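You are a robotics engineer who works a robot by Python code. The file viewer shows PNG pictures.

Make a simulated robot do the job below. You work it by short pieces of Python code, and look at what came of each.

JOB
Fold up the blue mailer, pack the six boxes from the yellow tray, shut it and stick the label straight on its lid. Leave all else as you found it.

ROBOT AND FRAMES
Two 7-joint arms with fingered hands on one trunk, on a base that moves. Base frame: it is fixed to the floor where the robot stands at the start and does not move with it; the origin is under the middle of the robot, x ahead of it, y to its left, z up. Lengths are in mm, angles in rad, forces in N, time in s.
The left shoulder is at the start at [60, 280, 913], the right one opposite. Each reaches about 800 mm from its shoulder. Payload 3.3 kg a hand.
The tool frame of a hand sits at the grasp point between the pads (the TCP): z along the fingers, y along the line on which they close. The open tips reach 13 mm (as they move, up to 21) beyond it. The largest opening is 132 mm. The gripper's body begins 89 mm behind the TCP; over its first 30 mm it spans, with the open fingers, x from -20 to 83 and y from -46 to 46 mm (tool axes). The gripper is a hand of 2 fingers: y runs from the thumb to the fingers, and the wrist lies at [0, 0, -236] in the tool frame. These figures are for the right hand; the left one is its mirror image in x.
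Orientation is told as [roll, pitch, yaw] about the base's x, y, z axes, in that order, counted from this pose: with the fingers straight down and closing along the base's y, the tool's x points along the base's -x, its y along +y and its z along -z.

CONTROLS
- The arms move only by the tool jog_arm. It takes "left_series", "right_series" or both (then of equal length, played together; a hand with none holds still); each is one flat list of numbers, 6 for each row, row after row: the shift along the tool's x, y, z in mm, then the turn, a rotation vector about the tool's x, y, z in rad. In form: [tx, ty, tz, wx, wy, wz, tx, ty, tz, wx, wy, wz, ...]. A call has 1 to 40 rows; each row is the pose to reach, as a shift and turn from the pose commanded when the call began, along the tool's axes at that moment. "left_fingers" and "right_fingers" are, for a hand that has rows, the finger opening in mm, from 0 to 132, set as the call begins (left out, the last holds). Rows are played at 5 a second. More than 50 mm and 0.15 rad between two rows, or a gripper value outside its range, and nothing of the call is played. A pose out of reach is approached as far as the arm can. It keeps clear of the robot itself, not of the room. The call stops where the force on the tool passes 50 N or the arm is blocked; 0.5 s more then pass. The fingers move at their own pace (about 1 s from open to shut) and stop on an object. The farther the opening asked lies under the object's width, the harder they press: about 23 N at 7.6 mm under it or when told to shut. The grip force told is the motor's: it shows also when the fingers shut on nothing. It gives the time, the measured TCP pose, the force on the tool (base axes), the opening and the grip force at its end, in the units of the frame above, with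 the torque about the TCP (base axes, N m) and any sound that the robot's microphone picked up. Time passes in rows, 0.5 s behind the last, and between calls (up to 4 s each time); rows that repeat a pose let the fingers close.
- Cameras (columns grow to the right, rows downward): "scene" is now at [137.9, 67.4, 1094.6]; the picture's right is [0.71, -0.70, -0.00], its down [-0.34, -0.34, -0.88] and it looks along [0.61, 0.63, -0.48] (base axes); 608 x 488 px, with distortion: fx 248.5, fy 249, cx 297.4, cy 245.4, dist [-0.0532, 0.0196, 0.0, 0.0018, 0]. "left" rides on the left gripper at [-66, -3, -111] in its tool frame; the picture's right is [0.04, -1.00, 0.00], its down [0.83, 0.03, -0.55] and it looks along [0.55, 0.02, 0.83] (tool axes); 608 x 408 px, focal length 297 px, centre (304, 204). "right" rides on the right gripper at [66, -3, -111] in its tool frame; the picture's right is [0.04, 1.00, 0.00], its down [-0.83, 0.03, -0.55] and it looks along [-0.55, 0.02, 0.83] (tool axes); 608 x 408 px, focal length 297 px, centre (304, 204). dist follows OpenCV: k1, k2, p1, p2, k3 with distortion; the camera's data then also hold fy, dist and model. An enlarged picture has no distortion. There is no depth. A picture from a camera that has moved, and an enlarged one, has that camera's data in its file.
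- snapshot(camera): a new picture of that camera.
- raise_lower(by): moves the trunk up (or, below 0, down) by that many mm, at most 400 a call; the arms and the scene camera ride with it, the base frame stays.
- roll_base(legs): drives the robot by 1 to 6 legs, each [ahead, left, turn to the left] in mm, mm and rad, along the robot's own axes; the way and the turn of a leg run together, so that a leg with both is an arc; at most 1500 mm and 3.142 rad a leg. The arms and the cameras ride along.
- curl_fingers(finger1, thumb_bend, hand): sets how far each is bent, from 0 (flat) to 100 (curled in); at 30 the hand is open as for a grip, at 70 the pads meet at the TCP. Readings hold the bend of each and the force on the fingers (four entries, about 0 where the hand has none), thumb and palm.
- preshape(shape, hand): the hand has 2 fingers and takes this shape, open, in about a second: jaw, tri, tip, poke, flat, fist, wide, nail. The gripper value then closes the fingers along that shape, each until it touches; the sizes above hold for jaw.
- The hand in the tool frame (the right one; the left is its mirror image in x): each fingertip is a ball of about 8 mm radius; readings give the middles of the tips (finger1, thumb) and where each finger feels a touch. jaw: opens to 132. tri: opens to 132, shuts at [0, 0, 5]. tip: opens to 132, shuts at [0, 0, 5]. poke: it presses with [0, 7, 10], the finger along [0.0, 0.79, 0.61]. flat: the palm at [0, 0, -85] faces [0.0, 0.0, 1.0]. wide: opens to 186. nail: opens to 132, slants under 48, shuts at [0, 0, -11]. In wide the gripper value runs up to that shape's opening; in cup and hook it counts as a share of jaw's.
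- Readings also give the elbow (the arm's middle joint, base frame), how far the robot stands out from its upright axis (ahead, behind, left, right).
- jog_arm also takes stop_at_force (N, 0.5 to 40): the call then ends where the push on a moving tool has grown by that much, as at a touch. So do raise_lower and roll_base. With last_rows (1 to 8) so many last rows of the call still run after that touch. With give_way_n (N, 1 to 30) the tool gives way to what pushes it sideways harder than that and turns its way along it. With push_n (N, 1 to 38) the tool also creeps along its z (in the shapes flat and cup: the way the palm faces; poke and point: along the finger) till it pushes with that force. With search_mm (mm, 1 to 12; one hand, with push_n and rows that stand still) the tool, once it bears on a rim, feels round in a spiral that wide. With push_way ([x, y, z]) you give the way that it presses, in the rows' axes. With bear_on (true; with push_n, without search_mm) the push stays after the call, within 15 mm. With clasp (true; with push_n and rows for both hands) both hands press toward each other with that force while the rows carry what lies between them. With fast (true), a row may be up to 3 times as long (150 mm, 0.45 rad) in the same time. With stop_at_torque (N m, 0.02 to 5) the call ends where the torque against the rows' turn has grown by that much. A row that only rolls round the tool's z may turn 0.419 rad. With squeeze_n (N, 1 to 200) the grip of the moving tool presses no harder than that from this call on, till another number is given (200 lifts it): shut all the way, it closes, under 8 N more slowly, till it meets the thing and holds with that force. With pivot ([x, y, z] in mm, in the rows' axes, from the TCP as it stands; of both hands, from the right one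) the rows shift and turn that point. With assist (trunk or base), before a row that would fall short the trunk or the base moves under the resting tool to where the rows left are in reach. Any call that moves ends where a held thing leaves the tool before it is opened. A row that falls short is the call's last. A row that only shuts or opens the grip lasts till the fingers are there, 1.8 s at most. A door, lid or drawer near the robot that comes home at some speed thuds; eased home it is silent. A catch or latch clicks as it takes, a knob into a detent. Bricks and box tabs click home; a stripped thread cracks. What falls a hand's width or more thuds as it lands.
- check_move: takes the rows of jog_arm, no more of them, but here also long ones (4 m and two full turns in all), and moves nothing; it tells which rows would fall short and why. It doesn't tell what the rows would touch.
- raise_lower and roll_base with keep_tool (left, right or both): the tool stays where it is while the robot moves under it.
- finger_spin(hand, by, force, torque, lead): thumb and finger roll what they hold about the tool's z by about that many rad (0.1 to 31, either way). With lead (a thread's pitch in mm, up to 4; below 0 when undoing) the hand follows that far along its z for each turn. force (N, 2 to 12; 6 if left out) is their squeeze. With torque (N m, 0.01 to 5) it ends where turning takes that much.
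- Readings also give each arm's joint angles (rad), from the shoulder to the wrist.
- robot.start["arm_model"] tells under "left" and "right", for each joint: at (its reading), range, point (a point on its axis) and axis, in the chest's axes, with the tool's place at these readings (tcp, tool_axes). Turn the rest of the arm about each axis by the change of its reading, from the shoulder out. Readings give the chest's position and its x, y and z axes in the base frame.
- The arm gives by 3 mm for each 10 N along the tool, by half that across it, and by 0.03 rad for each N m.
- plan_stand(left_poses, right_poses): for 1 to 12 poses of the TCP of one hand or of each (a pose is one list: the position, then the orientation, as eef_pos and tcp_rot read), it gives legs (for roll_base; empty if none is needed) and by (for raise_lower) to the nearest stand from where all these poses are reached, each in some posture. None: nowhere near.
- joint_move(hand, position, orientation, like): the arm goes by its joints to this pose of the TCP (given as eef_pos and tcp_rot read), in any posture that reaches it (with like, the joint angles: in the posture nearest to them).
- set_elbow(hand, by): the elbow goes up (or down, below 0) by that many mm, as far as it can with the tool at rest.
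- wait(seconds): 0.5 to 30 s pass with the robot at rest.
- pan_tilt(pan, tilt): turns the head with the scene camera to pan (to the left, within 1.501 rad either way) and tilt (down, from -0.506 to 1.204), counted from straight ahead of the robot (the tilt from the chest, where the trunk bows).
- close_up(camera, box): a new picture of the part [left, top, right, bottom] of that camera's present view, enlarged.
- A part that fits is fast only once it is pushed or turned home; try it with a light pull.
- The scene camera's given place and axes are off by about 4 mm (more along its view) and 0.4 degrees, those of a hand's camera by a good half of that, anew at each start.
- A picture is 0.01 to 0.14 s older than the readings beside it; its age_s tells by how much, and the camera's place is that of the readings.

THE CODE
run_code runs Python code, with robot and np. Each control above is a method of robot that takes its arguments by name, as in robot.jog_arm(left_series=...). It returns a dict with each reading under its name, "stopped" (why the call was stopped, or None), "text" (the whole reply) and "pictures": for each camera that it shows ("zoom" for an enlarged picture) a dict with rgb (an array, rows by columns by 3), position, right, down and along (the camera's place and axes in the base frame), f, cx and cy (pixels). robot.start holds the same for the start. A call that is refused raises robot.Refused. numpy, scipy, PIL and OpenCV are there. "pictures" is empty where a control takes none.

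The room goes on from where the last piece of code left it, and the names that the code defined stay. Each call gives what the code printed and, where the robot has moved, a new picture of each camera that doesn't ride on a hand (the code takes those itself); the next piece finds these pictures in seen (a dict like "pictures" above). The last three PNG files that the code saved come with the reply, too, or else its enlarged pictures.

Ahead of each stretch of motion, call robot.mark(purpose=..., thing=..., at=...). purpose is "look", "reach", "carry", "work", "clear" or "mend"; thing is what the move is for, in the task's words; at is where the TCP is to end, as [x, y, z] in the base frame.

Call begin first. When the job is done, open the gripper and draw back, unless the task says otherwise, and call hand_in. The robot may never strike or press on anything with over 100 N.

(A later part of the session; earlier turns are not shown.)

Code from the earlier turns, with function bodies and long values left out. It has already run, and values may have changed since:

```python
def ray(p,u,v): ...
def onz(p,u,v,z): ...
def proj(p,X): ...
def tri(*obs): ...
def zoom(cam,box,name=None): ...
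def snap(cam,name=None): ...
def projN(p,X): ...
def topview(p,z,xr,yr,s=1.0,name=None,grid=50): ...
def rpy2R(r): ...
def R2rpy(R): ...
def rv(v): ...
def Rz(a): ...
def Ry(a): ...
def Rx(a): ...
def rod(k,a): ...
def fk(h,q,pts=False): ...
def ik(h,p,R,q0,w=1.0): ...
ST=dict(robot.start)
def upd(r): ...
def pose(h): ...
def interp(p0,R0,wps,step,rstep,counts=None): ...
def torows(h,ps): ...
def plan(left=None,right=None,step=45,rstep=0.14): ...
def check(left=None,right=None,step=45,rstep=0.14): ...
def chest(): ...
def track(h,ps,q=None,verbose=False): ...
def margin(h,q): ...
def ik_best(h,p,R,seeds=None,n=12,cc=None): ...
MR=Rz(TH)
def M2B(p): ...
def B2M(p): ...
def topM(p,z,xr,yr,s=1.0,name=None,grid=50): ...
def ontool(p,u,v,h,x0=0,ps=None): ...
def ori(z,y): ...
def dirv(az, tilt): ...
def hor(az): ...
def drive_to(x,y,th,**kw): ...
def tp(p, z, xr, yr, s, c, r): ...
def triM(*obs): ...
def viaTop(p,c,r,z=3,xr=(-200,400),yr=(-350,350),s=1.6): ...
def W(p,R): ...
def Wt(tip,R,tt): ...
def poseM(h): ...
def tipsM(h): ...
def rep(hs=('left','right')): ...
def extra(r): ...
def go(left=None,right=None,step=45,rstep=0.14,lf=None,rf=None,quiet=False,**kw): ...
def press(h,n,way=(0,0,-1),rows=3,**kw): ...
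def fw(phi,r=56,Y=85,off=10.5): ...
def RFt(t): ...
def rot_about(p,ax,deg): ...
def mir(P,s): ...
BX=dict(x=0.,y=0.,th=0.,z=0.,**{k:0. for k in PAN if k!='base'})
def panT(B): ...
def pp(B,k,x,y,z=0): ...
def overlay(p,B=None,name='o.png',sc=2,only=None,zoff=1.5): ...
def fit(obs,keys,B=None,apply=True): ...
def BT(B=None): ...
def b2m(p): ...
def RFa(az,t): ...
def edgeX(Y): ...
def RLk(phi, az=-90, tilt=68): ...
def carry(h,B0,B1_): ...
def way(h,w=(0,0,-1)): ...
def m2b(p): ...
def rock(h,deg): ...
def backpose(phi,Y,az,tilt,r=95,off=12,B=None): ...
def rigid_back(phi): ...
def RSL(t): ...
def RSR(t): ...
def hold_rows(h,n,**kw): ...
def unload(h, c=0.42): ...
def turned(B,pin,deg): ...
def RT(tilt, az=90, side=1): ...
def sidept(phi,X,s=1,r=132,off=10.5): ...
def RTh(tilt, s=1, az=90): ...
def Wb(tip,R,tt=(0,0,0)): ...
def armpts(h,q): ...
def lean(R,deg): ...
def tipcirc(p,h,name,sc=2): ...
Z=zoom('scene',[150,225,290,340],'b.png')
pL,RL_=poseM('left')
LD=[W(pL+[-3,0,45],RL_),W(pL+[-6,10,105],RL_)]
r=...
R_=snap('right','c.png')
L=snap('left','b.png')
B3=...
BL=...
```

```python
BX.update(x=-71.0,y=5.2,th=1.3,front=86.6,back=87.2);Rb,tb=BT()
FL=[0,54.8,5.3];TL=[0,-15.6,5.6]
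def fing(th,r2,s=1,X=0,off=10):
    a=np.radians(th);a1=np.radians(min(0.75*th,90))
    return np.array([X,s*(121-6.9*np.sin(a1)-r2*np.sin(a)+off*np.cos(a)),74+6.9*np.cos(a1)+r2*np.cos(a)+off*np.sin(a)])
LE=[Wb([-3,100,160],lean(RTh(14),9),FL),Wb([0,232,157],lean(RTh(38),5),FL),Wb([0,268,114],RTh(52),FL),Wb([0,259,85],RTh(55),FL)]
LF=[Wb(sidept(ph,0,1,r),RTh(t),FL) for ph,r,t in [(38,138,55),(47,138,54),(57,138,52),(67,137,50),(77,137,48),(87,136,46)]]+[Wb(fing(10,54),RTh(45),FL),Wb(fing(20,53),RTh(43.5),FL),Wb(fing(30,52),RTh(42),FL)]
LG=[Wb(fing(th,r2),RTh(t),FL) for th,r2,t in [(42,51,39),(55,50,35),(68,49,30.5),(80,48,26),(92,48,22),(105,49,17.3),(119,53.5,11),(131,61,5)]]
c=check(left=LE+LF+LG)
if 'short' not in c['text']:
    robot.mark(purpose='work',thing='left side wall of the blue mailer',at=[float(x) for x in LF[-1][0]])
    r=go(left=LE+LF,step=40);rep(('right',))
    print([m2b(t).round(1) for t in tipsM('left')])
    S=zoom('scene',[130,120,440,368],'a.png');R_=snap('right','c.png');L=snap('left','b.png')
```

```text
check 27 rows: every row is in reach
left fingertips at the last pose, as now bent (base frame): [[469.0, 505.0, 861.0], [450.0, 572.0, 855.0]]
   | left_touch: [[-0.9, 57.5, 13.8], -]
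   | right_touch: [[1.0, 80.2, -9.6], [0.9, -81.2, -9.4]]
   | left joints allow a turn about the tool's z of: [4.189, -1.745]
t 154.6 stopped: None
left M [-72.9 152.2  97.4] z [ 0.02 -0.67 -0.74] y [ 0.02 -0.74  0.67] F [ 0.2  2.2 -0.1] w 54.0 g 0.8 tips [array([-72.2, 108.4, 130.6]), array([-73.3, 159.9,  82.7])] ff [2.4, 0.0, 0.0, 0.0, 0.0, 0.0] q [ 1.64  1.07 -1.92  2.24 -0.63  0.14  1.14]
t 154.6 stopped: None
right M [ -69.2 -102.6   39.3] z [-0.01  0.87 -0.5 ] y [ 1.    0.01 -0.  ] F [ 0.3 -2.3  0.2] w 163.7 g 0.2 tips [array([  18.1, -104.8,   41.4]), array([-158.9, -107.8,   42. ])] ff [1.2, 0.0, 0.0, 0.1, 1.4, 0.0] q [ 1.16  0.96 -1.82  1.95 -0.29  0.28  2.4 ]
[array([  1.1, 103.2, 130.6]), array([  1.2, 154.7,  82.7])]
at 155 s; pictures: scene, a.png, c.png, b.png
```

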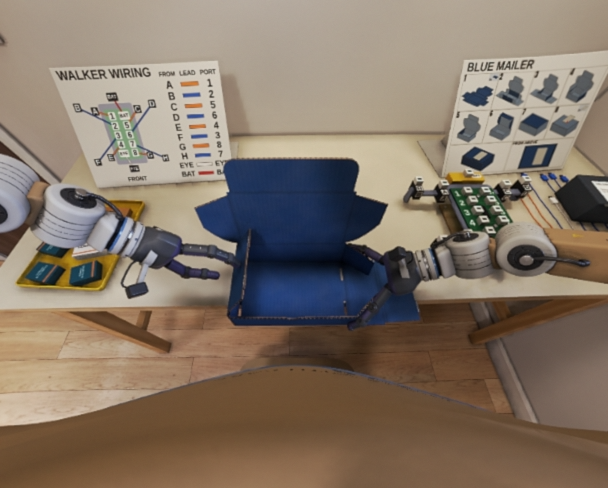

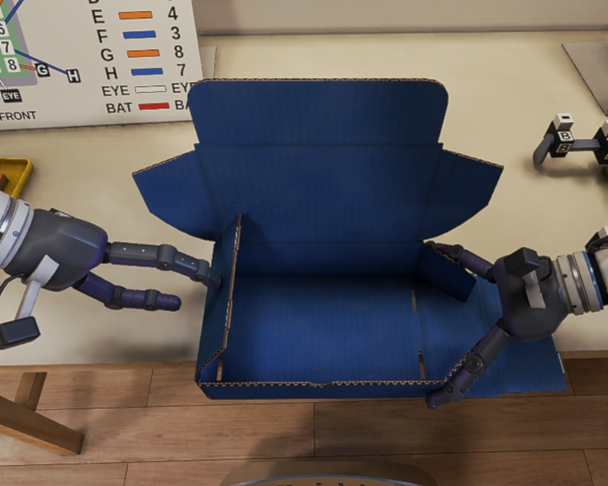

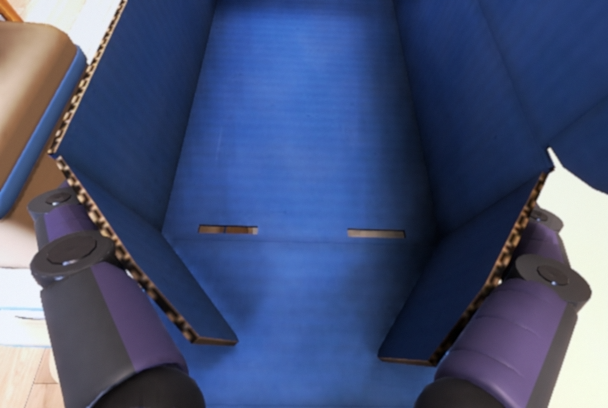

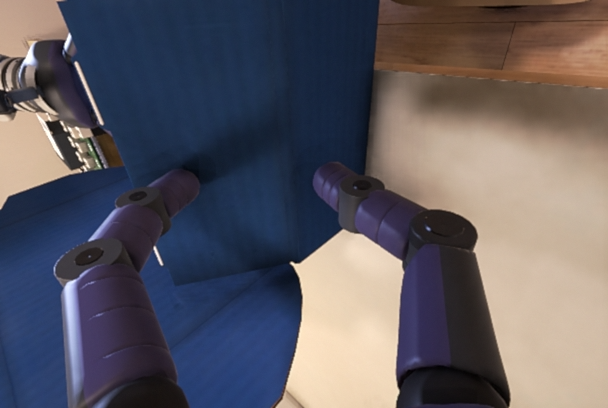

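```python
robot.mark(purpose='work',thing='left side wall of the blue mailer',at=[float(x) for x in LG[-1][0]])
r=go(left=LG[:6],step=40);rep(('right',))
print([m2b(t).round(1) for t in tipsM('left')])
S=zoom('scene',[130,120,440,368],'a.png');R_=snap('right','c.png');L=snap('left','b.png')
```

```text
| left_touch: [[-0.6, 49.7, 10.7], [0.4, -9.4, 5.6]]
   | right_touch: [[0.8, 80.0, -9.0], [1.4, -81.8, -9.9]]
   | left joints allow a turn about the tool's z of: [4.712, -1.396]
t 156.3 stopped: None
left M [-75.4 123.   62. ] z [ 0.01 -0.29 -0.96] y [ 0.02 -0.96  0.29] F [ 0.5 -0.6  1.5] w 51.3 g 1.2 tips [array([-74.6,  74.5,  72.5]), array([-76.2, 136.7,  53.7])] ff [1.7, 0.0, 0.0, 0.0, 1.3, 0.0] q [ 1.77  0.53 -1.96  2.2  -0.95 -0.07  1.63]
t 156.3 stopped: None
right M [ -69.4 -102.6   39.3] z [-0.01  0.87 -0.5 ] y [ 1.    0.01 -0.  ] F [-0.3 -1.   0. ] w 163.8 g 0.6 tips [array([  19.5, -104.6,   41.5]), array([-159.1, -108.1,   42. ])] ff [1.3, 0.0, 0.1, 0.0, 1.3, 0.1] q [ 1.17  0.96 -1.82  1.96 -0.3   0.27  2.4 ]
[array([-2. , 69.4, 72.5]), array([ -2.2, 131.6,  53.7])]
at 156 s; pictures: scene, a.png, c.png, b.png
```

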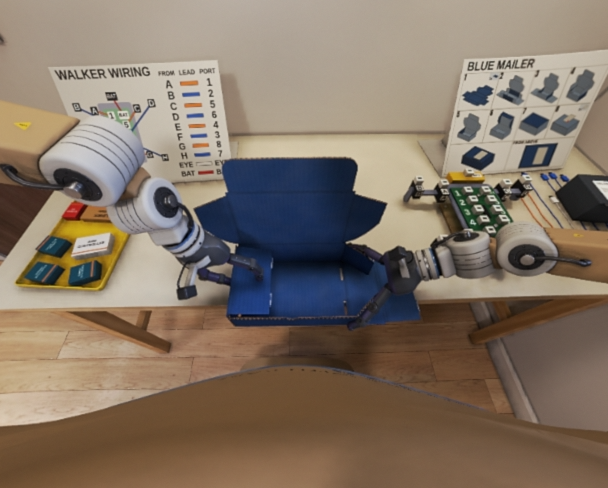

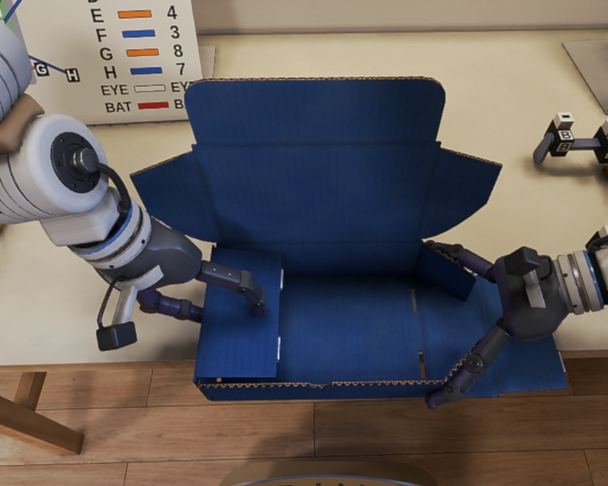

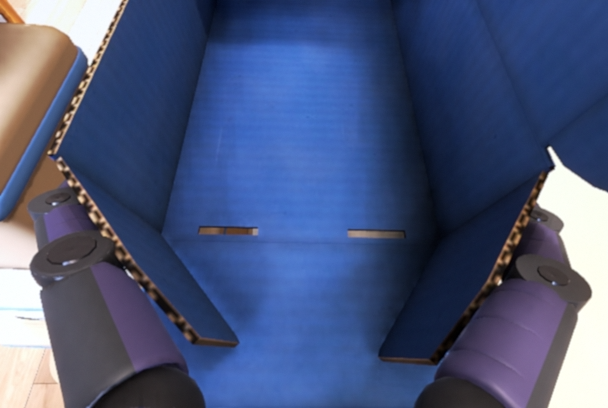

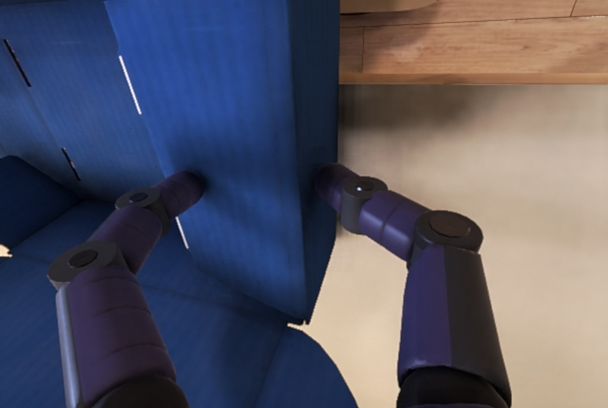

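```python
def Wth(z,t,Y=131.5): return Wb([0,Y,z],RTh(t),TL)
LG2=[Wth(44,11),Wth(35,5),Wth(31,2)]
r=go(left=LG2,step=40)
print([m2b(t).round(1) for t in tipsM('left')])
L=snap('left','b.png')
if not r['stopped'] and max(ST['left_finger forces'])<8 and ST['left_finger forces'][0]>0.6:
    r=upd(robot.curl_fingers(finger1=70,hand='left'));extra(r);rep()
    print([m2b(t).round(1) for t in tipsM('left')],ST['left_fingertips'],ST['left_bend'])
S=zoom('scene',[130,120,440,368],'a.png');L=snap('left','c.png')
```

```text
| left_touch: [[-0.1, 51.8, 12.7], [0.2, -8.4, 7.3]]
   | right_touch: [[1.7, 80.0, -8.9], [0.7, -81.8, -9.8]]
   | left joints allow a turn about the tool's z of: [4.887, -1.222]
t 157.5 stopped: None
left M [-72.  121.4  35.3] z [ 0.   -0.03 -1.  ] y [ 0.02 -1.    0.03] F [0.4 0.5 2.3] w 57.8 g 1.7 tips [array([-70.3,  64.1,  29.8]), array([-72.6, 137.3,  27.1])] ff [2.0, 0.1, 0.0, 0.0, 1.0, 0.1] q [ 1.77  0.22 -1.99  2.04 -1.12 -0.03  1.81]
[array([ 2. , 58.9, 29.8]), array([  1.4, 132.1,  27.1])]
   | left_mean force: [-0.19, 0.87, 0.32]
   | left_touch: [[0.0, 39.9, 10.3], [-0.3, -8.1, 6.3]]
   | right_mean force: [0.3, -0.76, 0.16]
   | right_touch: [[1.5, 80.1, -8.7], [2.0, -81.0, -9.7]]
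t 158.5 stopped: None
left M [-72.3 121.8  35. ] z [ 0.   -0.03 -1.  ] y [ 0.02 -1.    0.03] F [0.3 3.2 0.7] w 44.3 g 3.6 tips [array([-71.1,  76.7,  29.4]), array([-72.6, 135.9,  28.2])] ff [2.0, 0.1, 0.0, 0.0, 4.9, 0.1] q [ 1.77  0.21 -1.99  2.04 -1.12 -0.03  1.81]
right M [ -69.  -103.6   39.9] z [-0.01  0.87 -0.5 ] y [ 1.    0.01 -0.  ] F [-0.  -1.3  0. ] w 163.7 g 0.7 tips [array([  19. , -106.4,   42.2]), array([-158.6, -109. ,   42.7])] ff [1.1, 0.0, 0.0, 0.0, 1.2, 0.0] q [ 1.17  0.97 -1.82  1.96 -0.3   0.27  2.4 ]
[array([ 1.5, 71.5, 29.4]), array([  1.4, 130.7,  28.2])] [[0.2, 44.9, 7.0], [-0.1, -14.4, 6.4]] [47.0, 68.0]
at 159 s; pictures: scene, b.png, a.png, c.png
```

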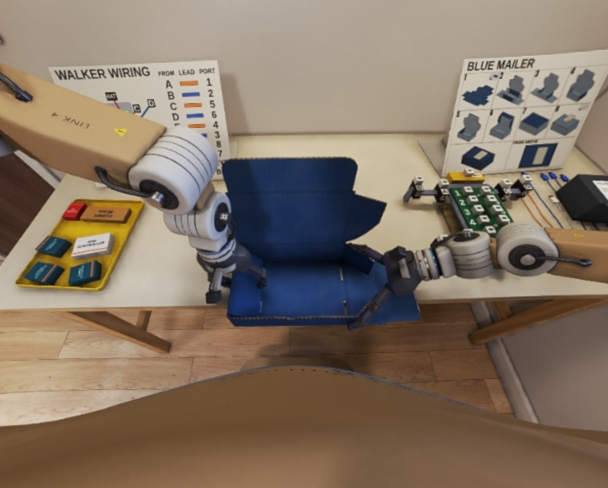

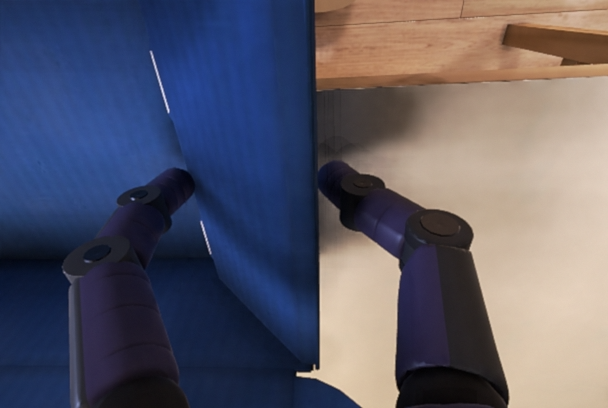

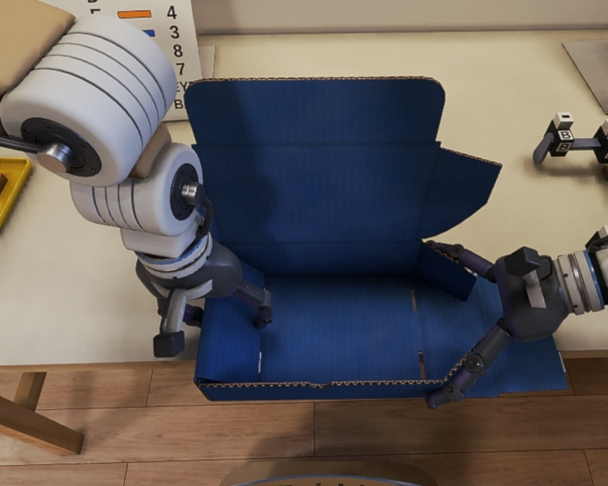

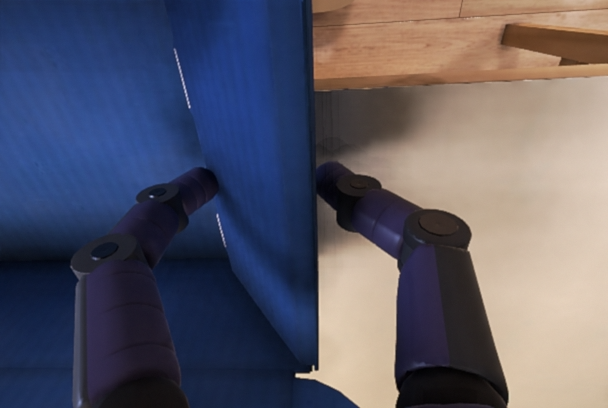

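```python
r=hold_rows('left',3,squeeze_n=18);rep()
print([m2b(t).round(1) for t in tipsM('left')],ST['left_fingertips'],ST['left_bend'])
S=zoom('scene',[130,120,440,368],'a.png');L=snap('left','c.png')
```

```text
| left_mean force: [-0.62, 0.99, 1.04]
   | left_touch: [[-0.5, 33.1, 8.9], [0.1, -11.3, 6.1]]
   | right_mean force: [0.32, -1.0, -0.1]
   | right_touch: [[1.1, 80.7, -4.7], -]
   | left joints allow a turn about the tool's z of: [4.887, -1.222]
t 159.6 stopped: None
left M [-73.1 120.8  36.2] z [ 0.   -0.03 -1.  ] y [ 0.02 -1.    0.03] F [-0.9  1.9  3.2] w 40.3 g 3.8 tips [array([-71.6,  82.1,  31.8]), array([-73.5, 138.8,  29.4])] ff [2.3, 0.0, 0.0, 0.0, 4.8, 0.0] q [ 1.77  0.21 -1.99  2.04 -1.13 -0.03  1.81]
right M [ -69.3 -102.3   40.7] z [-0.01  0.87 -0.5 ] y [ 1.    0.01 -0.  ] F [-0.6 -0.3  0. ] w 163.1 g 0.1 tips [array([  18.7, -105.1,   43. ]), array([-158.9, -107.7,   43.5])] ff [0.5, 0.0, 0.0, 0.0, 0.5, 0.1] q [ 1.17  0.96 -1.82  1.96 -0.3   0.27  2.4 ]
[array([ 1.1, 76.9, 31.8]), array([  0.5, 133.6,  29.4])] [[0.7, 38.6, 5.5], [0.0, -18.1, 6.3]] [52.0, 66.0]
at 160 s; pictures: scene, a.png, c.png
```

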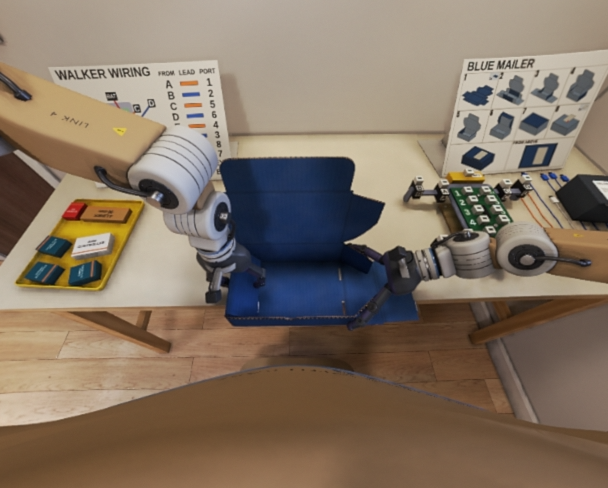

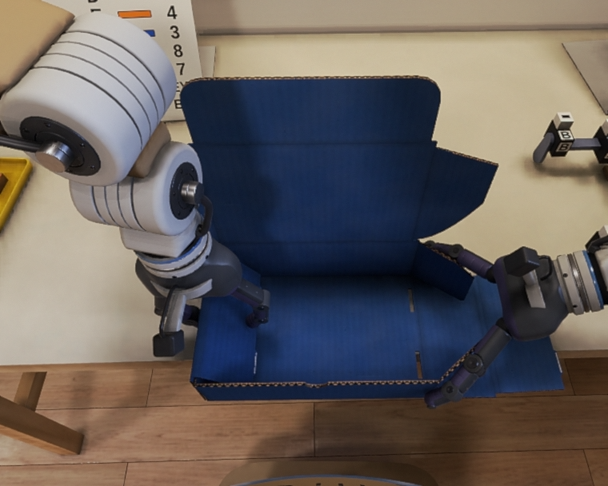

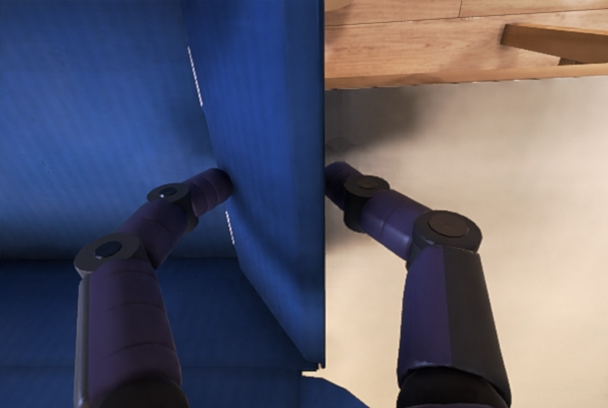

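```python
r=hold_rows('left',1,left_fingers=0,squeeze_n=18);rep()
print([m2b(t).round(1) for t in tipsM('left')],ST['left_fingertips'],ST['left_bend'])
S=zoom('scene',[130,120,440,368],'a.png');L=snap('left','c.png')
```

```text
| left_mean force: [-0.76, 2.4, 1.24]
   | left_touch: [[0.0, 21.0, 4.9], [-0.1, -3.4, 3.5]]
   | right_mean force: [0.55, -1.94, -0.31]
   | right_touch: [[1.7, 81.1, -13.2], [1.2, -81.5, -13.8]]
   | left joints allow a turn about the tool's z of: [4.887, -1.222]
t 160.5 stopped: None
left M [-72.1 121.2  34.8] z [ 0.   -0.03 -1.  ] y [ 0.02 -1.    0.03] F [-0.   3.  -0.2] w 25.0 g 18.3 tips [array([-71.3,  94.9,  32.4]), array([-72.2, 129.5,  31.3])] ff [11.4, 0.1, 0.0, 0.0, 15.3, 0.0] q [ 1.77  0.21 -1.99  2.04 -1.13 -0.03  1.81]
right M [ -70.5 -104.1   40.3] z [-0.01  0.87 -0.5 ] y [ 1.    0.01 -0.  ] F [-0.2 -3.9 -0.2] w 163.1 g 0.6 tips [array([  19.5, -106.5,   42.9]), array([-161.1, -110.4,   43.5])] ff [1.9, 0.0, 0.0, 0.0, 1.7, 0.1] q [ 1.17  0.97 -1.82  1.96 -0.3   0.27  2.4 ]
[array([ 1.7, 89.7, 32.4]), array([  1.6, 124.3,  31.3])] [[0.2, 26.2, 3.1], [0.1, -8.4, 3.3]] [60.0, 68.0]
at 161 s; pictures: scene, a.png, c.png
```

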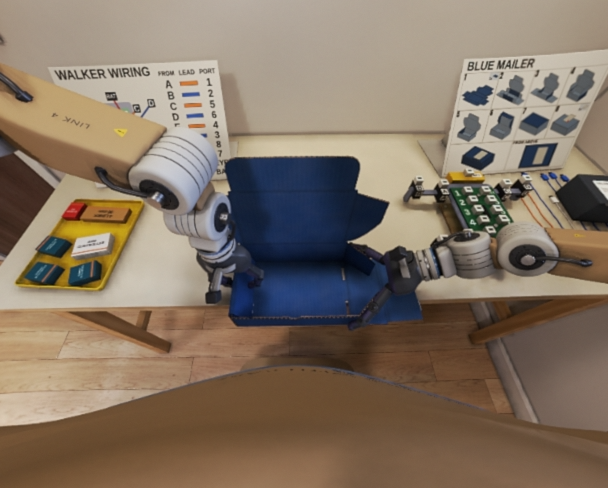

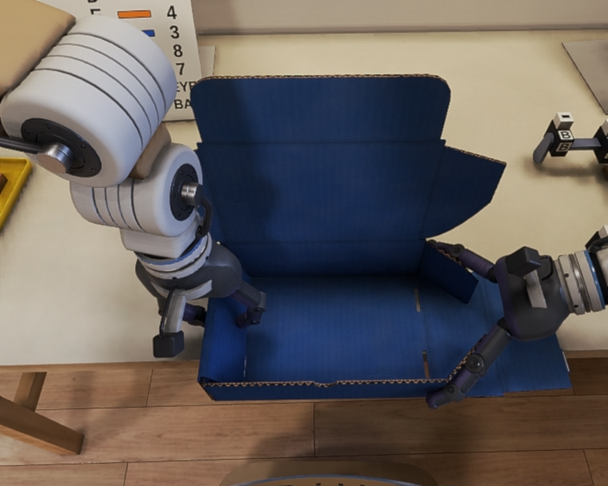

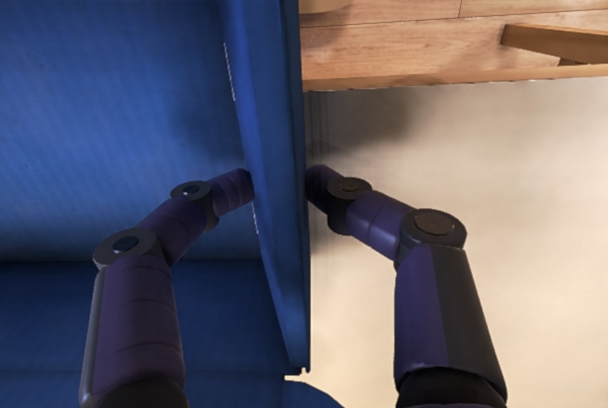

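```python
Z=zoom('scene',[220,245,300,330],'a.png');Z2=zoom('left',[170,0,370,200],'b.png');Z3=zoom('left',[200,200,400,400],'c.png')
```

```text
at 161 s; pictures: a.png, b.png, c.png
```

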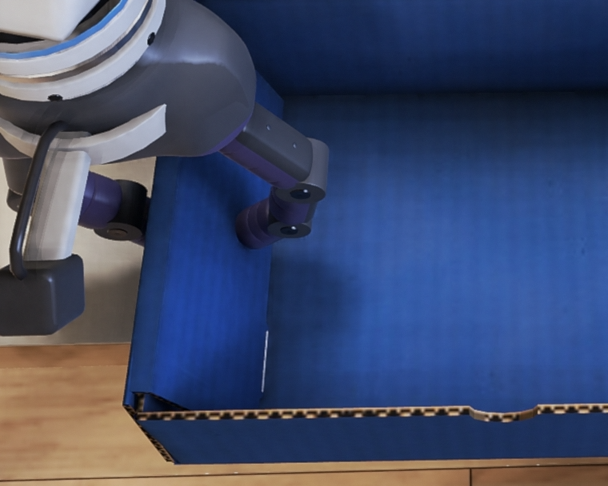

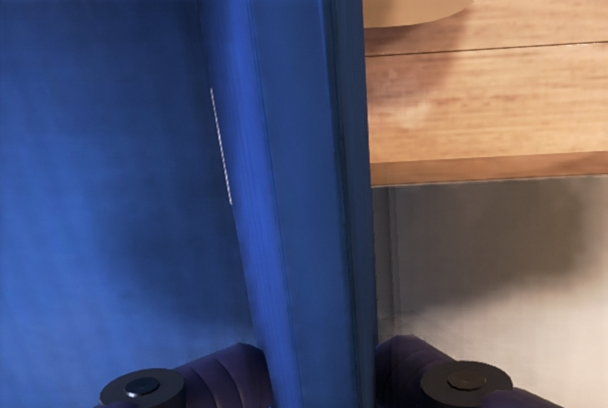

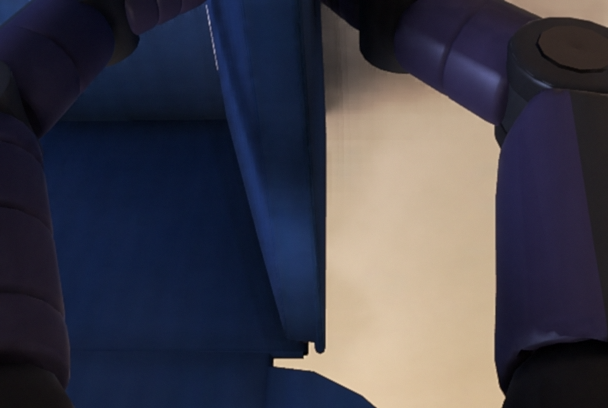

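```python
pL,RL_=poseM('left');th_=tipsM('left')[1]
def rotabout(h,piv,axis,deg,shift=(0,0,0)):
    p,R=poseM(h);Q=rod(np.array(axis,float)/np.linalg.norm(axis),np.radians(deg));piv=np.array(piv,float)
    return W(piv+Q@(p-piv)+np.array(shift,float),Q@R)
w=[rotabout('left',th_,Rb[:,0],-a,Rb@[0,sy,0]) for a,sy in [(2,1),(4,2),(6,3),(8,4)]]
print(MR.T@w[-1][1][:,2])
r=go(left=w,squeeze_n=200);rep(('right',))
print([m2b(t).round(1) for t in tipsM('left')],ST['left_fingertips'],ST['left_bend'])
S=zoom('scene',[130,120,440,368],'a.png');L=snap('left','c.png');Z=zoom('scene',[220,245,300,330],'b.png')
```

```text
[ 0.008 -0.167 -0.986]
   | left_touch: [[0.2, 17.8, 4.0], [-0.2, 1.5, 2.3]]
   | right_touch: [[2.3, 80.8, -13.2], [1.5, -81.6, -15.1]]
   | left joints allow a turn about the tool's z of: [4.712, -1.222]
t 161.8 stopped: None
left M [-71.9 126.3  35.1] z [ 0.01 -0.17 -0.99] y [ 0.02 -0.99  0.17] F [-1.1  2.6 -0.1] w 19.2 g 22.6 tips [array([-71.6, 103. ,  35.4]), array([-71.7, 131.1,  32.1])] ff [14.4, 0.1, 0.0, 0.1, 18.6, 0.1] q [ 1.75  0.38 -2.    2.12 -1.01 -0.1   1.71]
t 161.8 stopped: None
right M [ -70.5 -103.7   40.5] z [-0.01  0.87 -0.5 ] y [ 1.    0.01 -0.  ] F [ 0.5 -4.1  0.5] w 163.0 g 0.5 tips [array([  19.5, -106.4,   43.1]), array([-161.1, -109.7,   43.6])] ff [2.0, 0.1, 0.0, 0.0, 1.7, 0.0] q [ 1.16  0.97 -1.82  1.96 -0.29  0.28  2.4 ]
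[array([ 1.6, 97.8, 35.4]), array([  2.2, 125.9,  32.1])] [[-0.3, 23.0, 3.6], [0.3, -5.2, 2.2]] [61.0, 71.0]
at 162 s; pictures: scene, a.png, c.png, b.png
```

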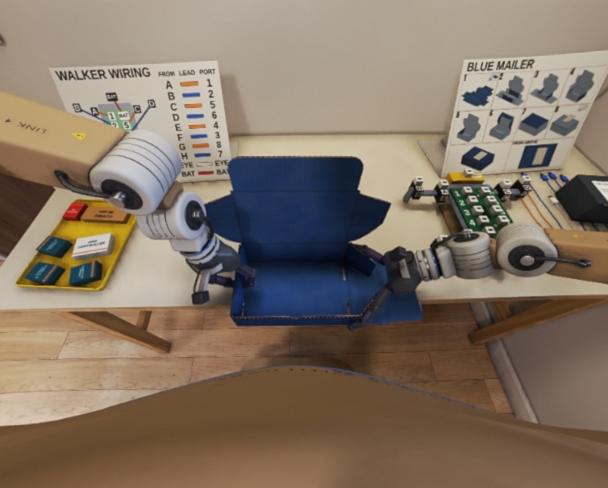

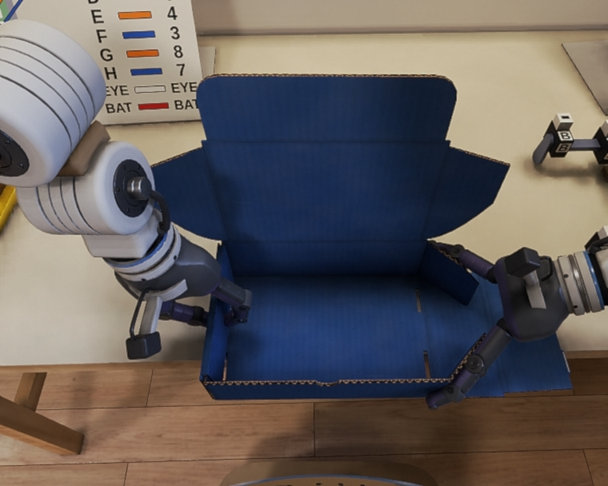

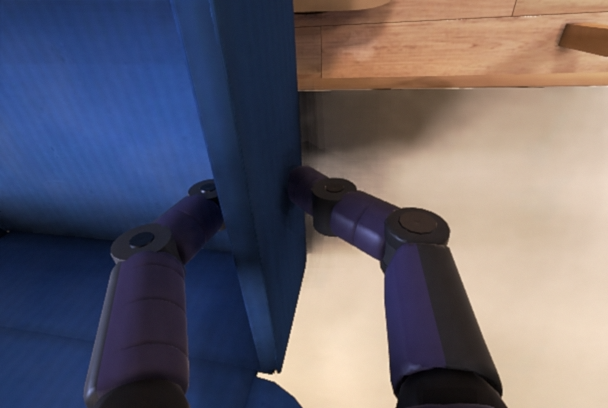

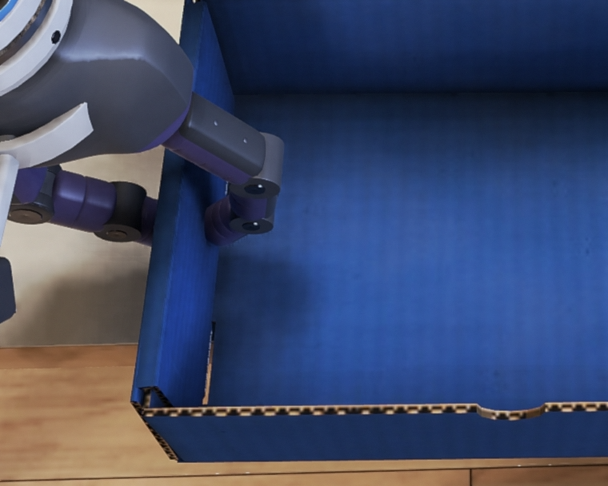

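```python
th_=tipsM('left')[1]
w=[rotabout('left',th_,Rb[:,0],a,Rb@[0,0.5,sz]) for a,sz in [(4,-0.5),(8,-1.2),(12,-2),(14,-2.8)]]
r=go(left=w);rep(('right',));print(r['text'][-300:])
print([m2b(t).round(1) for t in tipsM('left')],ST['left_fingertips'],ST['left_bend'])
S=zoom('scene',[130,120,440,368],'a.png');L=snap('left','c.png');Z=zoom('scene',[220,245,300,330],'b.png')
```

```text
| left_touch: [[-0.7, 12.0, 1.6], [0.4, 2.8, 2.6]]
   | right_touch: [[0.4, 81.2, -14.5], [0.4, -80.9, -16.7]]
   | left joints allow a turn about the tool's z of: [4.887, -1.222]
t 163.5 stopped: None
left M [-72.2 124.   33. ] z [ 0.    0.07 -1.  ] y [ 0.02 -1.   -0.07] F [0.  3.2 1.3] w 12.2 g 23.6 tips [array([-72.1, 107.4,  29.8]), array([-72.2, 127.6,  29.9])] ff [16.5, 0.0, 0.1, 0.1, 19.9, 0.1] q [ 1.78  0.11 -2.01  1.98 -1.18  0.02  1.84]
t 163.5 stopped: None
right M [ -70.3 -104.1   40.1] z [-0.01  0.87 -0.5 ] y [1.   0.01 0.  ] F [ 0.6 -4.4 -0.3] w 163.1 g 0.5 tips [array([  19.6, -106.7,   43. ]), array([-161. , -110. ,   42.9])] ff [2.3, 0.1, 0.0, 0.0, 1.9, 0.1] q [ 1.16  0.97 -1.82  1.96 -0.29  0.27  2.4 ]
7, -1.222]
trunk travel left (down, up): [-486.0, 275.0]
robot x, y, heading: [193.7, 361.0, 0.258]
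stands out: [406.0, 298.0, 354.0, 574.0]
chest position: [203.0, 360.3, 1205.8]
chest axes: [[0.9664, 0.2557, -0.026], [-0.2558, 0.9667, 0.0015], [0.0255, 0.0052, 0.9997]]
head pan, tilt: [0.002, 1.0]
[array([  1.2, 102.2,  29.8]), array([  1.6, 122.4,  29.9])] [[-0.3, 16.8, 2.0], [0.1, -3.4, 3.4]] [66.0, 70.0]
at 164 s; pictures: scene, a.png, c.png, b.png
```

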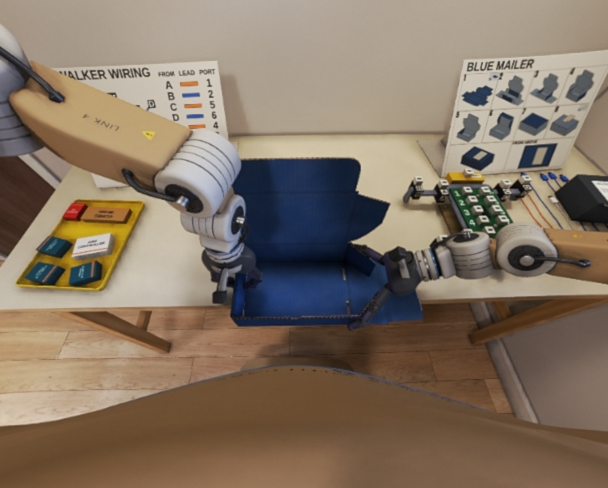

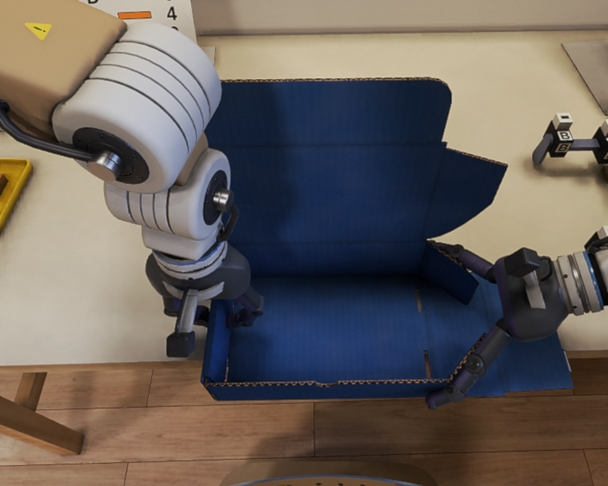

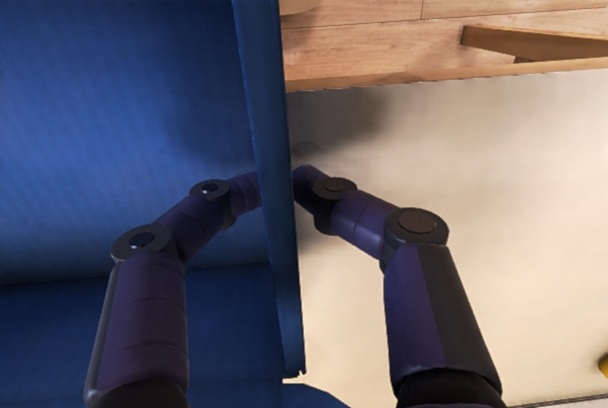

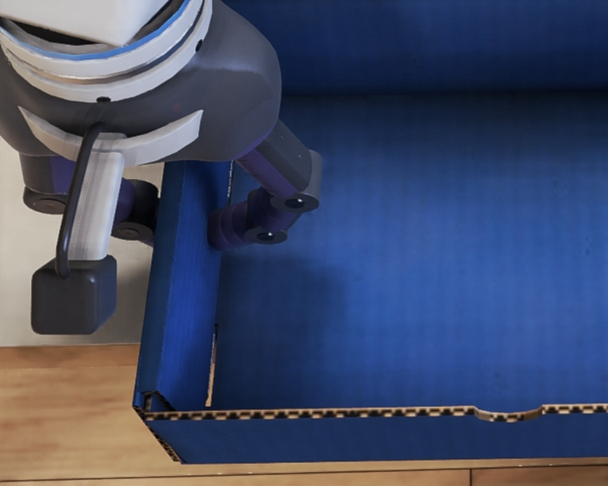

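```python
print(r['text']);print([k for k in ST if 'sound' in k or 'hear' in k or 'click' in str(ST[k])])
Z=zoom('scene',[228,290,272,334],'a.png')
```

```text
time_s: 163.5
left_eef_pos: [454.5, 560.1, 853.0]
left_tcp_rot: [-0.072, 0.002, -2.864]
left_force: [-0.8, 3.1, 1.3]
left_moment: [-0.06, 0.02, -0.02]
left_gripper_width: 12.2
left_grip_force: 23.6
left_shape: wide
left_bend: [66.0, 70.0]
left_finger forces: [16.5, 0.0, 0.1, 0.1, 19.9, 0.1]
left_fingertips: [[-0.3, 16.8, 2.0], [0.1, -3.4, 3.4]]
left_touch: [[-0.7, 12.0, 1.6], [0.4, 2.8, 2.6]]
left_joint angles: [1.78, 0.11, -2.011, 1.976, -1.183, 0.024, 1.845]
left_elbow: [424.3, 718.5, 1247.1]
right_eef_pos: [513.6, 339.8, 860.1]
right_tcp_rot: [0.002, 1.051, -1.306]
right_force: [1.7, -4.1, -0.3]
right_moment: [0.08, -0.05, -0.04]
right_gripper_width: 163.1
right_grip_force: 0.5
right_shape: wide
right_bend: [15.0, 5.0]
right_finger forces: [2.3, 0.1, 0.0, 0.0, 1.9, 0.1]
right_fingertips: [[0.7, 89.9, -4.4], [0.0, -90.7, -5.9]]
right_touch: [[0.4, 81.2, -14.5], [0.4, -80.9, -16.7]]
right_joint angles: [1.164, 0.967, -1.82, 1.955, -0.291, 0.272, 2.396]
right_elbow: [510.1, -81.1, 1119.4]
left joints allow a turn about the tool's z of: [4.887, -1.222]
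trunk travel left (down, up): [-486.0, 275.0]
robot x, y, heading: [193.7, 361.0, 0.258]
stands out: [406.0, 298.0, 354.0, 574.0]
chest position: [203.0, 360.3, 1205.8]
chest axes: [[0.9664, 0.2557, -0.026], [-0.2558, 0.9667, 0.0015], [0.0255, 0.0052, 0.9997]]
head pan, tilt: [0.002, 1.0]
[]
at 164 s; pictures: a.png
```

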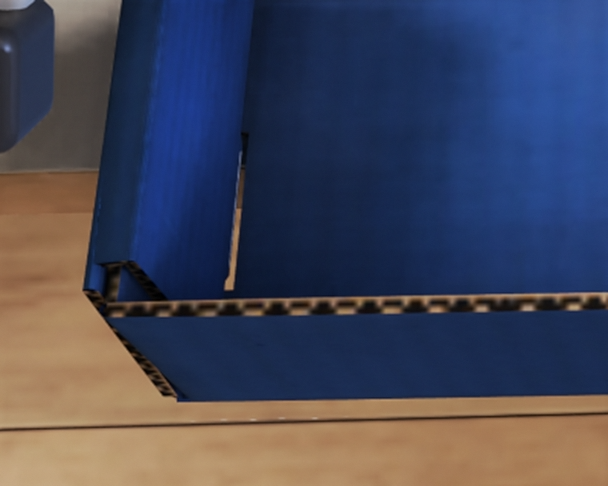

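```python
robot.mark(purpose='work',thing='left side wall tabs of the blue mailer',at=[float(x) for x in pose('left')[0]+[0,0,-3]])
r=press('left',14,rows=5);rep(('right',))
print([m2b(t).round(1) for t in tipsM('left')],ST['left_fingertips'],ST['left_bend'])
Z=zoom('scene',[228,290,272,334],'a.png');L=snap('left','c.png')
```

```text
| left_mean force: [-1.97, 3.7, 11.05]
   | left_touch: [[-0.4, 12.4, 1.5], [0.2, 3.6, 2.9]]
   | right_mean force: [1.32, -2.85, -0.36]
   | right_touch: [[0.9, 79.9, -14.5], [0.6, -81.2, -16.9]]
   | left joints allow a turn about the tool's z of: [4.887, -1.222]
t 164.7 stopped: None
left M [-73.1 125.6  32.4] z [ 0.    0.07 -1.  ] y [ 0.02 -1.   -0.07] F [-1.   4.3 12.6] w 13.0 g 22.7 tips [array([-73. , 109. ,  29.2]), array([-73.2, 128.5,  29.8])] ff [19.2, 0.0, 0.0, 0.1, 22.7, 0.0] q [ 1.78  0.11 -2.01  1.97 -1.18  0.02  1.84]
t 164.7 stopped: None
right M [ -70.5 -104.    40.1] z [-0.01  0.87 -0.5 ] y [1.   0.01 0.  ] F [ 0.6 -2.2 -0.1] w 163.1 g 0.7 tips [array([  19.4, -106.7,   43. ]), array([-161.2, -110. ,   42.9])] ff [2.1, 0.0, 0.1, 0.0, 1.7, 0.1] q [ 1.16  0.96 -1.82  1.95 -0.29  0.28  2.4 ]
[array([  0.4, 103.8,  29.2]), array([  0.6, 123.3,  29.8])] [[-0.3, 16.8, 2.0], [0.0, -2.7, 2.8]] [66.0, 70.0]
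at 165 s; pictures: scene, a.png, c.png
```

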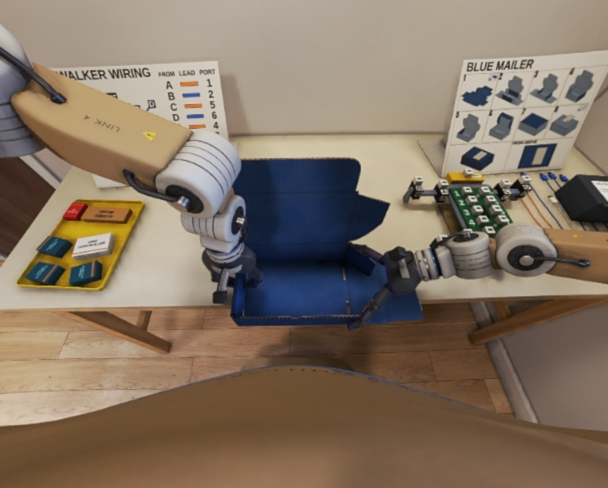

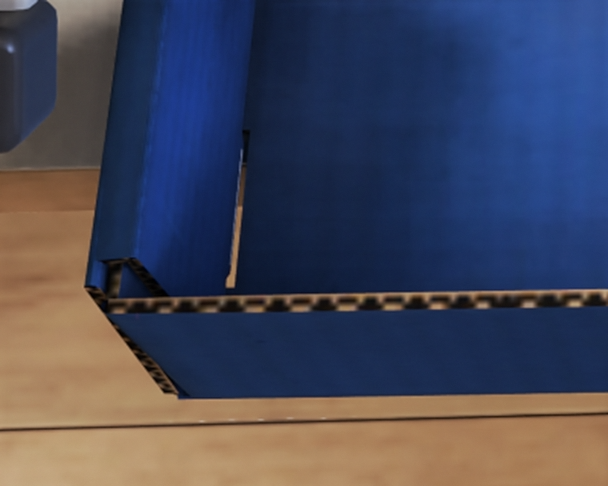

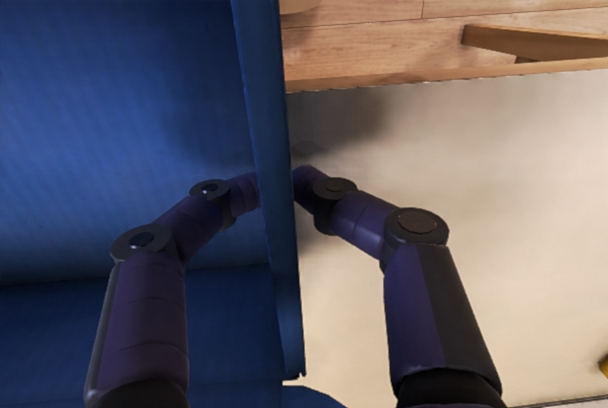

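```python
unload('left')
pL,RL_=poseM('left')
robot.mark(purpose='work',thing='left side wall tabs of the blue mailer',at=[float(x) for x in M2B(b2m([0,137,90]))])
w=[W(pL+Rb@[0,-1.5,3],RL_),W(pL+Rb@[0,-4,8],RTh(-2))]
r=go(left=w,lf=30);rep(('right',))
print([m2b(t).round(1) for t in tipsM('left')],ST['left_fingertips'],ST['left_bend'])
Z=zoom('scene',[228,290,272,334],'a.png');L=snap('left','c.png');S=zoom('scene',[130,120,440,368],'b.png')
```

```text
| right_touch: [[0.9, 79.4, -14.0], [0.8, -81.7, -15.3]]
   | left joints allow a turn about the tool's z of: [4.887, -1.222]
t 165.6 stopped: None
left M [-71.4 119.7  36.2] z [ 0.    0.03 -1.  ] y [ 0.02 -1.   -0.03] F [-0.2  0.3  0.4] w 33.3 g 0.1 tips [array([-70.6,  93.7,  32.1]), array([-71.7, 138.4,  32.5])] ff [0.0, 0.0, 0.0, 0.1, 0.1, 0.0] q [ 1.78  0.14 -2.    2.   -1.17  0.01  1.83]
t 165.6 stopped: None
right M [ -68.8 -101.1   39.8] z [-0.01  0.87 -0.5 ] y [ 1.    0.01 -0.  ] F [ 0.4 -1.4 -0.5] w 162.9 g 0.8 tips [array([  21.1, -103.6,   42.6]), array([-159.5, -107.1,   42.8])] ff [1.8, 0.1, 0.0, 0.0, 1.5, 0.0] q [ 1.16  0.96 -1.82  1.96 -0.29  0.27  2.4 ]
[array([ 2.4, 88.5, 32.1]), array([  2.3, 133.2,  32.5])] [[0.2, 26.1, 3.2], [0.2, -18.6, 4.3]] [60.0, 63.0]
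at 166 s; pictures: scene, a.png, c.png, b.png
```

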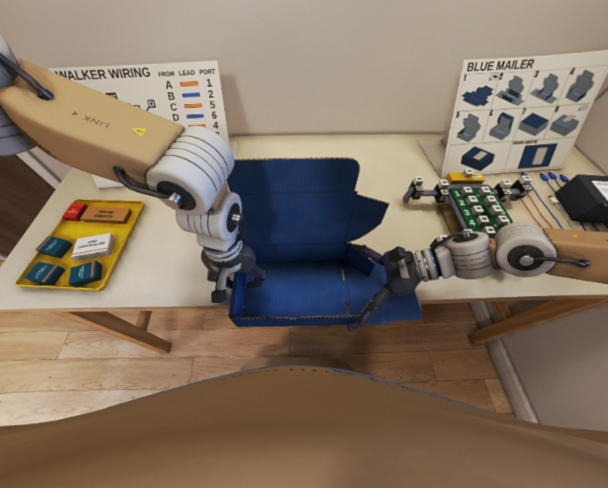

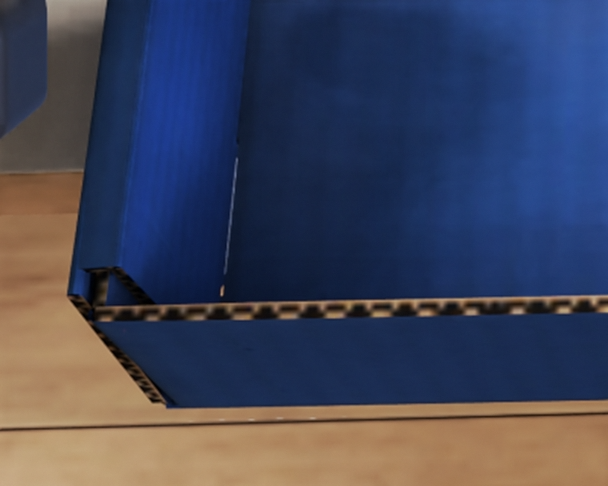

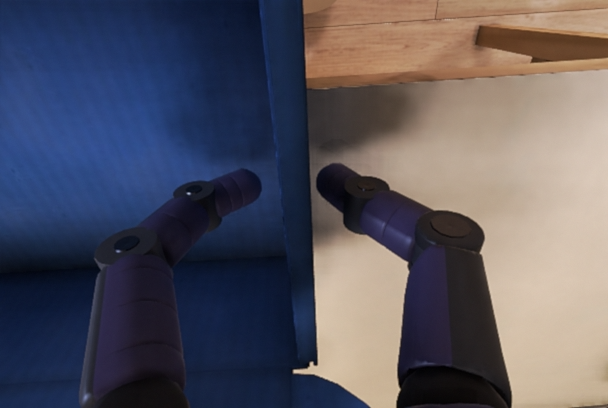

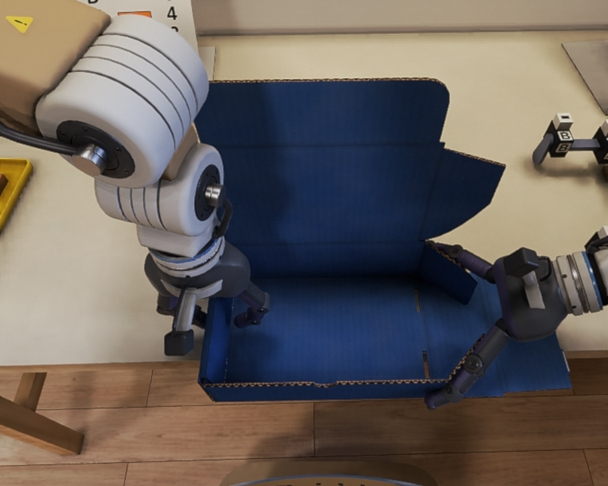

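```python
Z2=zoom('left',[230,0,370,140],'a.png');Z3=zoom('left',[240,270,380,400],'b.png')
for uv in [(262,10),(303,10),(278,180),(309,180),(297,362),(316,362)]:
    print(uv,[m2b(B2M(onz(L,*uv,820+z))).round(1) for z in (75,)])
Zs=zoom('scene',[215,230,295,330],'c.png')
```

```text
(262, 10) [array([-64.7, 107.6,  75. ])]
(303, 10) [array([-64.3, 115.8,  75. ])]
(278, 180) [array([-25.8, 107.2,  75. ])]
(309, 180) [array([-25.3, 115.7,  75. ])]
(297, 362) [array([ 66.5, 107.2,  75. ])]
(316, 362) [array([ 67.4, 115.7,  75. ])]
at 166 s; pictures: a.png, b.png, c.png
```

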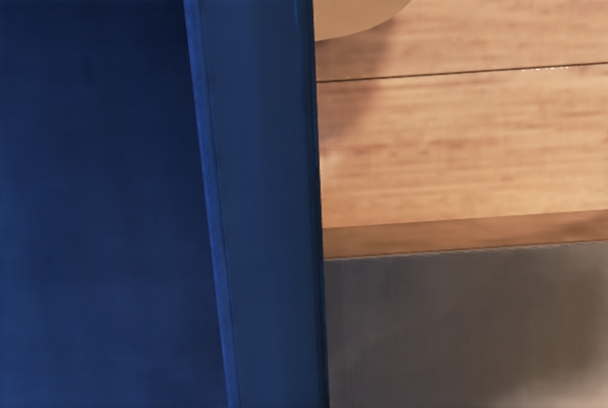

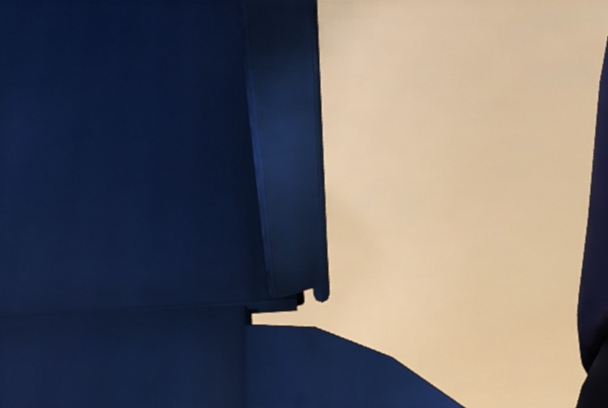

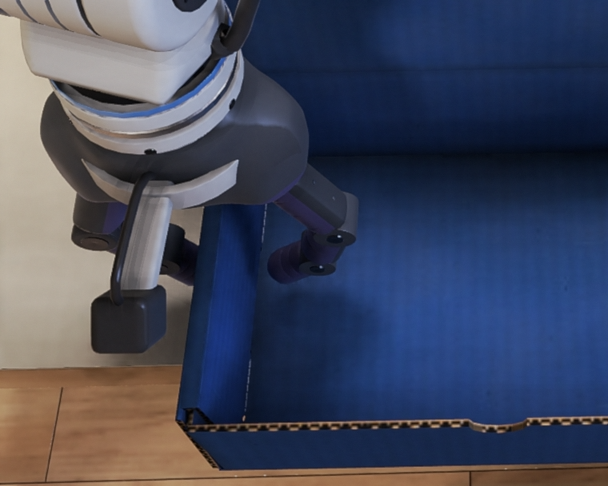

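```python
BX.update(y=1.2,outL=90,topL=90,inL=90,feL=90,beL=90);Rb,tb=BT()
robot.mark(purpose='work',thing='left side wall tabs of the blue mailer',at=[float(x) for x in M2B(b2m([0,117.5,87]))])
r=go(left=[Wb([1,117,70],RTh(-1)),Wb([1,117.8,94],RTh(0))],quiet=True)
r=go(left=[Wb([1,117.8,93],RTh(0)),Wb([1,117.8,90],RTh(0))],lf=0)
L=snap('left','b.png')
r=press('left',18,rows=7);rep(('right',))
print([m2b(t).round(1) for t in tipsM('left')],ST['left_fingertips'],ST['left_bend'])
Z=zoom('scene',[228,290,272,334],'a.png');L=snap('left','c.png')
```

```text
| right_touch: [[1.9, 80.1, -14.2], [0.8, -81.1, -15.8]]
   | left joints allow a turn about the tool's z of: [4.887, -1.047]
   | right_touch: [[1.4, 80.1, -13.9], [0.5, -82.2, -15.9]]
   | left joints allow a turn about the tool's z of: [4.887, -1.047]
t 167.5 stopped: None
left M [-72.7 116.4  91.3] z [-0.  0. -1.] y [ 0.02 -1.   -0.  ] F [-0.8  0.2  0.5] w 13.5 g 0.1 tips [array([-72.7, 102.4,  86.2]), array([-73. , 131.7,  87.4])] ff [0.0, 0.0, 0.0, 0.0, 0.0, 0.0] q [ 1.89  0.2  -1.88  2.08 -1.21  0.14  1.87]
   | left_mean force: [-1.29, 0.36, 15.67]
   | left_touch: [[-1.3, 3.0, 10.8], [1.0, -6.1, 11.2]]
   | right_mean force: [0.11, -0.16, -0.73]
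   | right_touch: [[1.1, 79.7, -14.0], [1.2, -80.6, -15.5]]
   | left joints allow a turn about the tool's z of: [4.887, -1.047]
   | heard: click, click
t 169.6 stopped: None
left M [-73.  117.4  85.4] z [-0.  0. -1.] y [ 0.02 -1.   -0.  ] F [-1.2  0.2 19.5] w 0.2 g 15.3 tips [array([-72.5, 113.2,  80.6]), array([-73.3, 123.6,  82.5])] ff [16.9, 0.0, 0.0, 0.0, 20.9, 0.0] q [ 1.88  0.2  -1.89  2.07 -1.21  0.12  1.86]
t 169.6 stopped: None
right M [ -69.1 -101.3   39.6] z [-0.01  0.87 -0.5 ] y [1.   0.01 0.  ] F [-0.2  0.6 -0.7] w 162.7 g 0.6 tips [array([  20.8, -103.7,   42.5]), array([-159.7, -107.5,   42.4])] ff [1.6, 0.1, 0.0, 0.0, 1.7, 0.1] q [ 1.16  0.96 -1.82  1.95 -0.29  0.27  2.4 ]
[array([  1. , 112. ,  80.6]), array([  0.5, 122.4,  82.5])] [[0.4, 4.2, 4.8], [-0.2, -6.2, 2.9]] [72.0, 71.0]
at 170 s; pictures: scene, b.png, a.png, c.png
```

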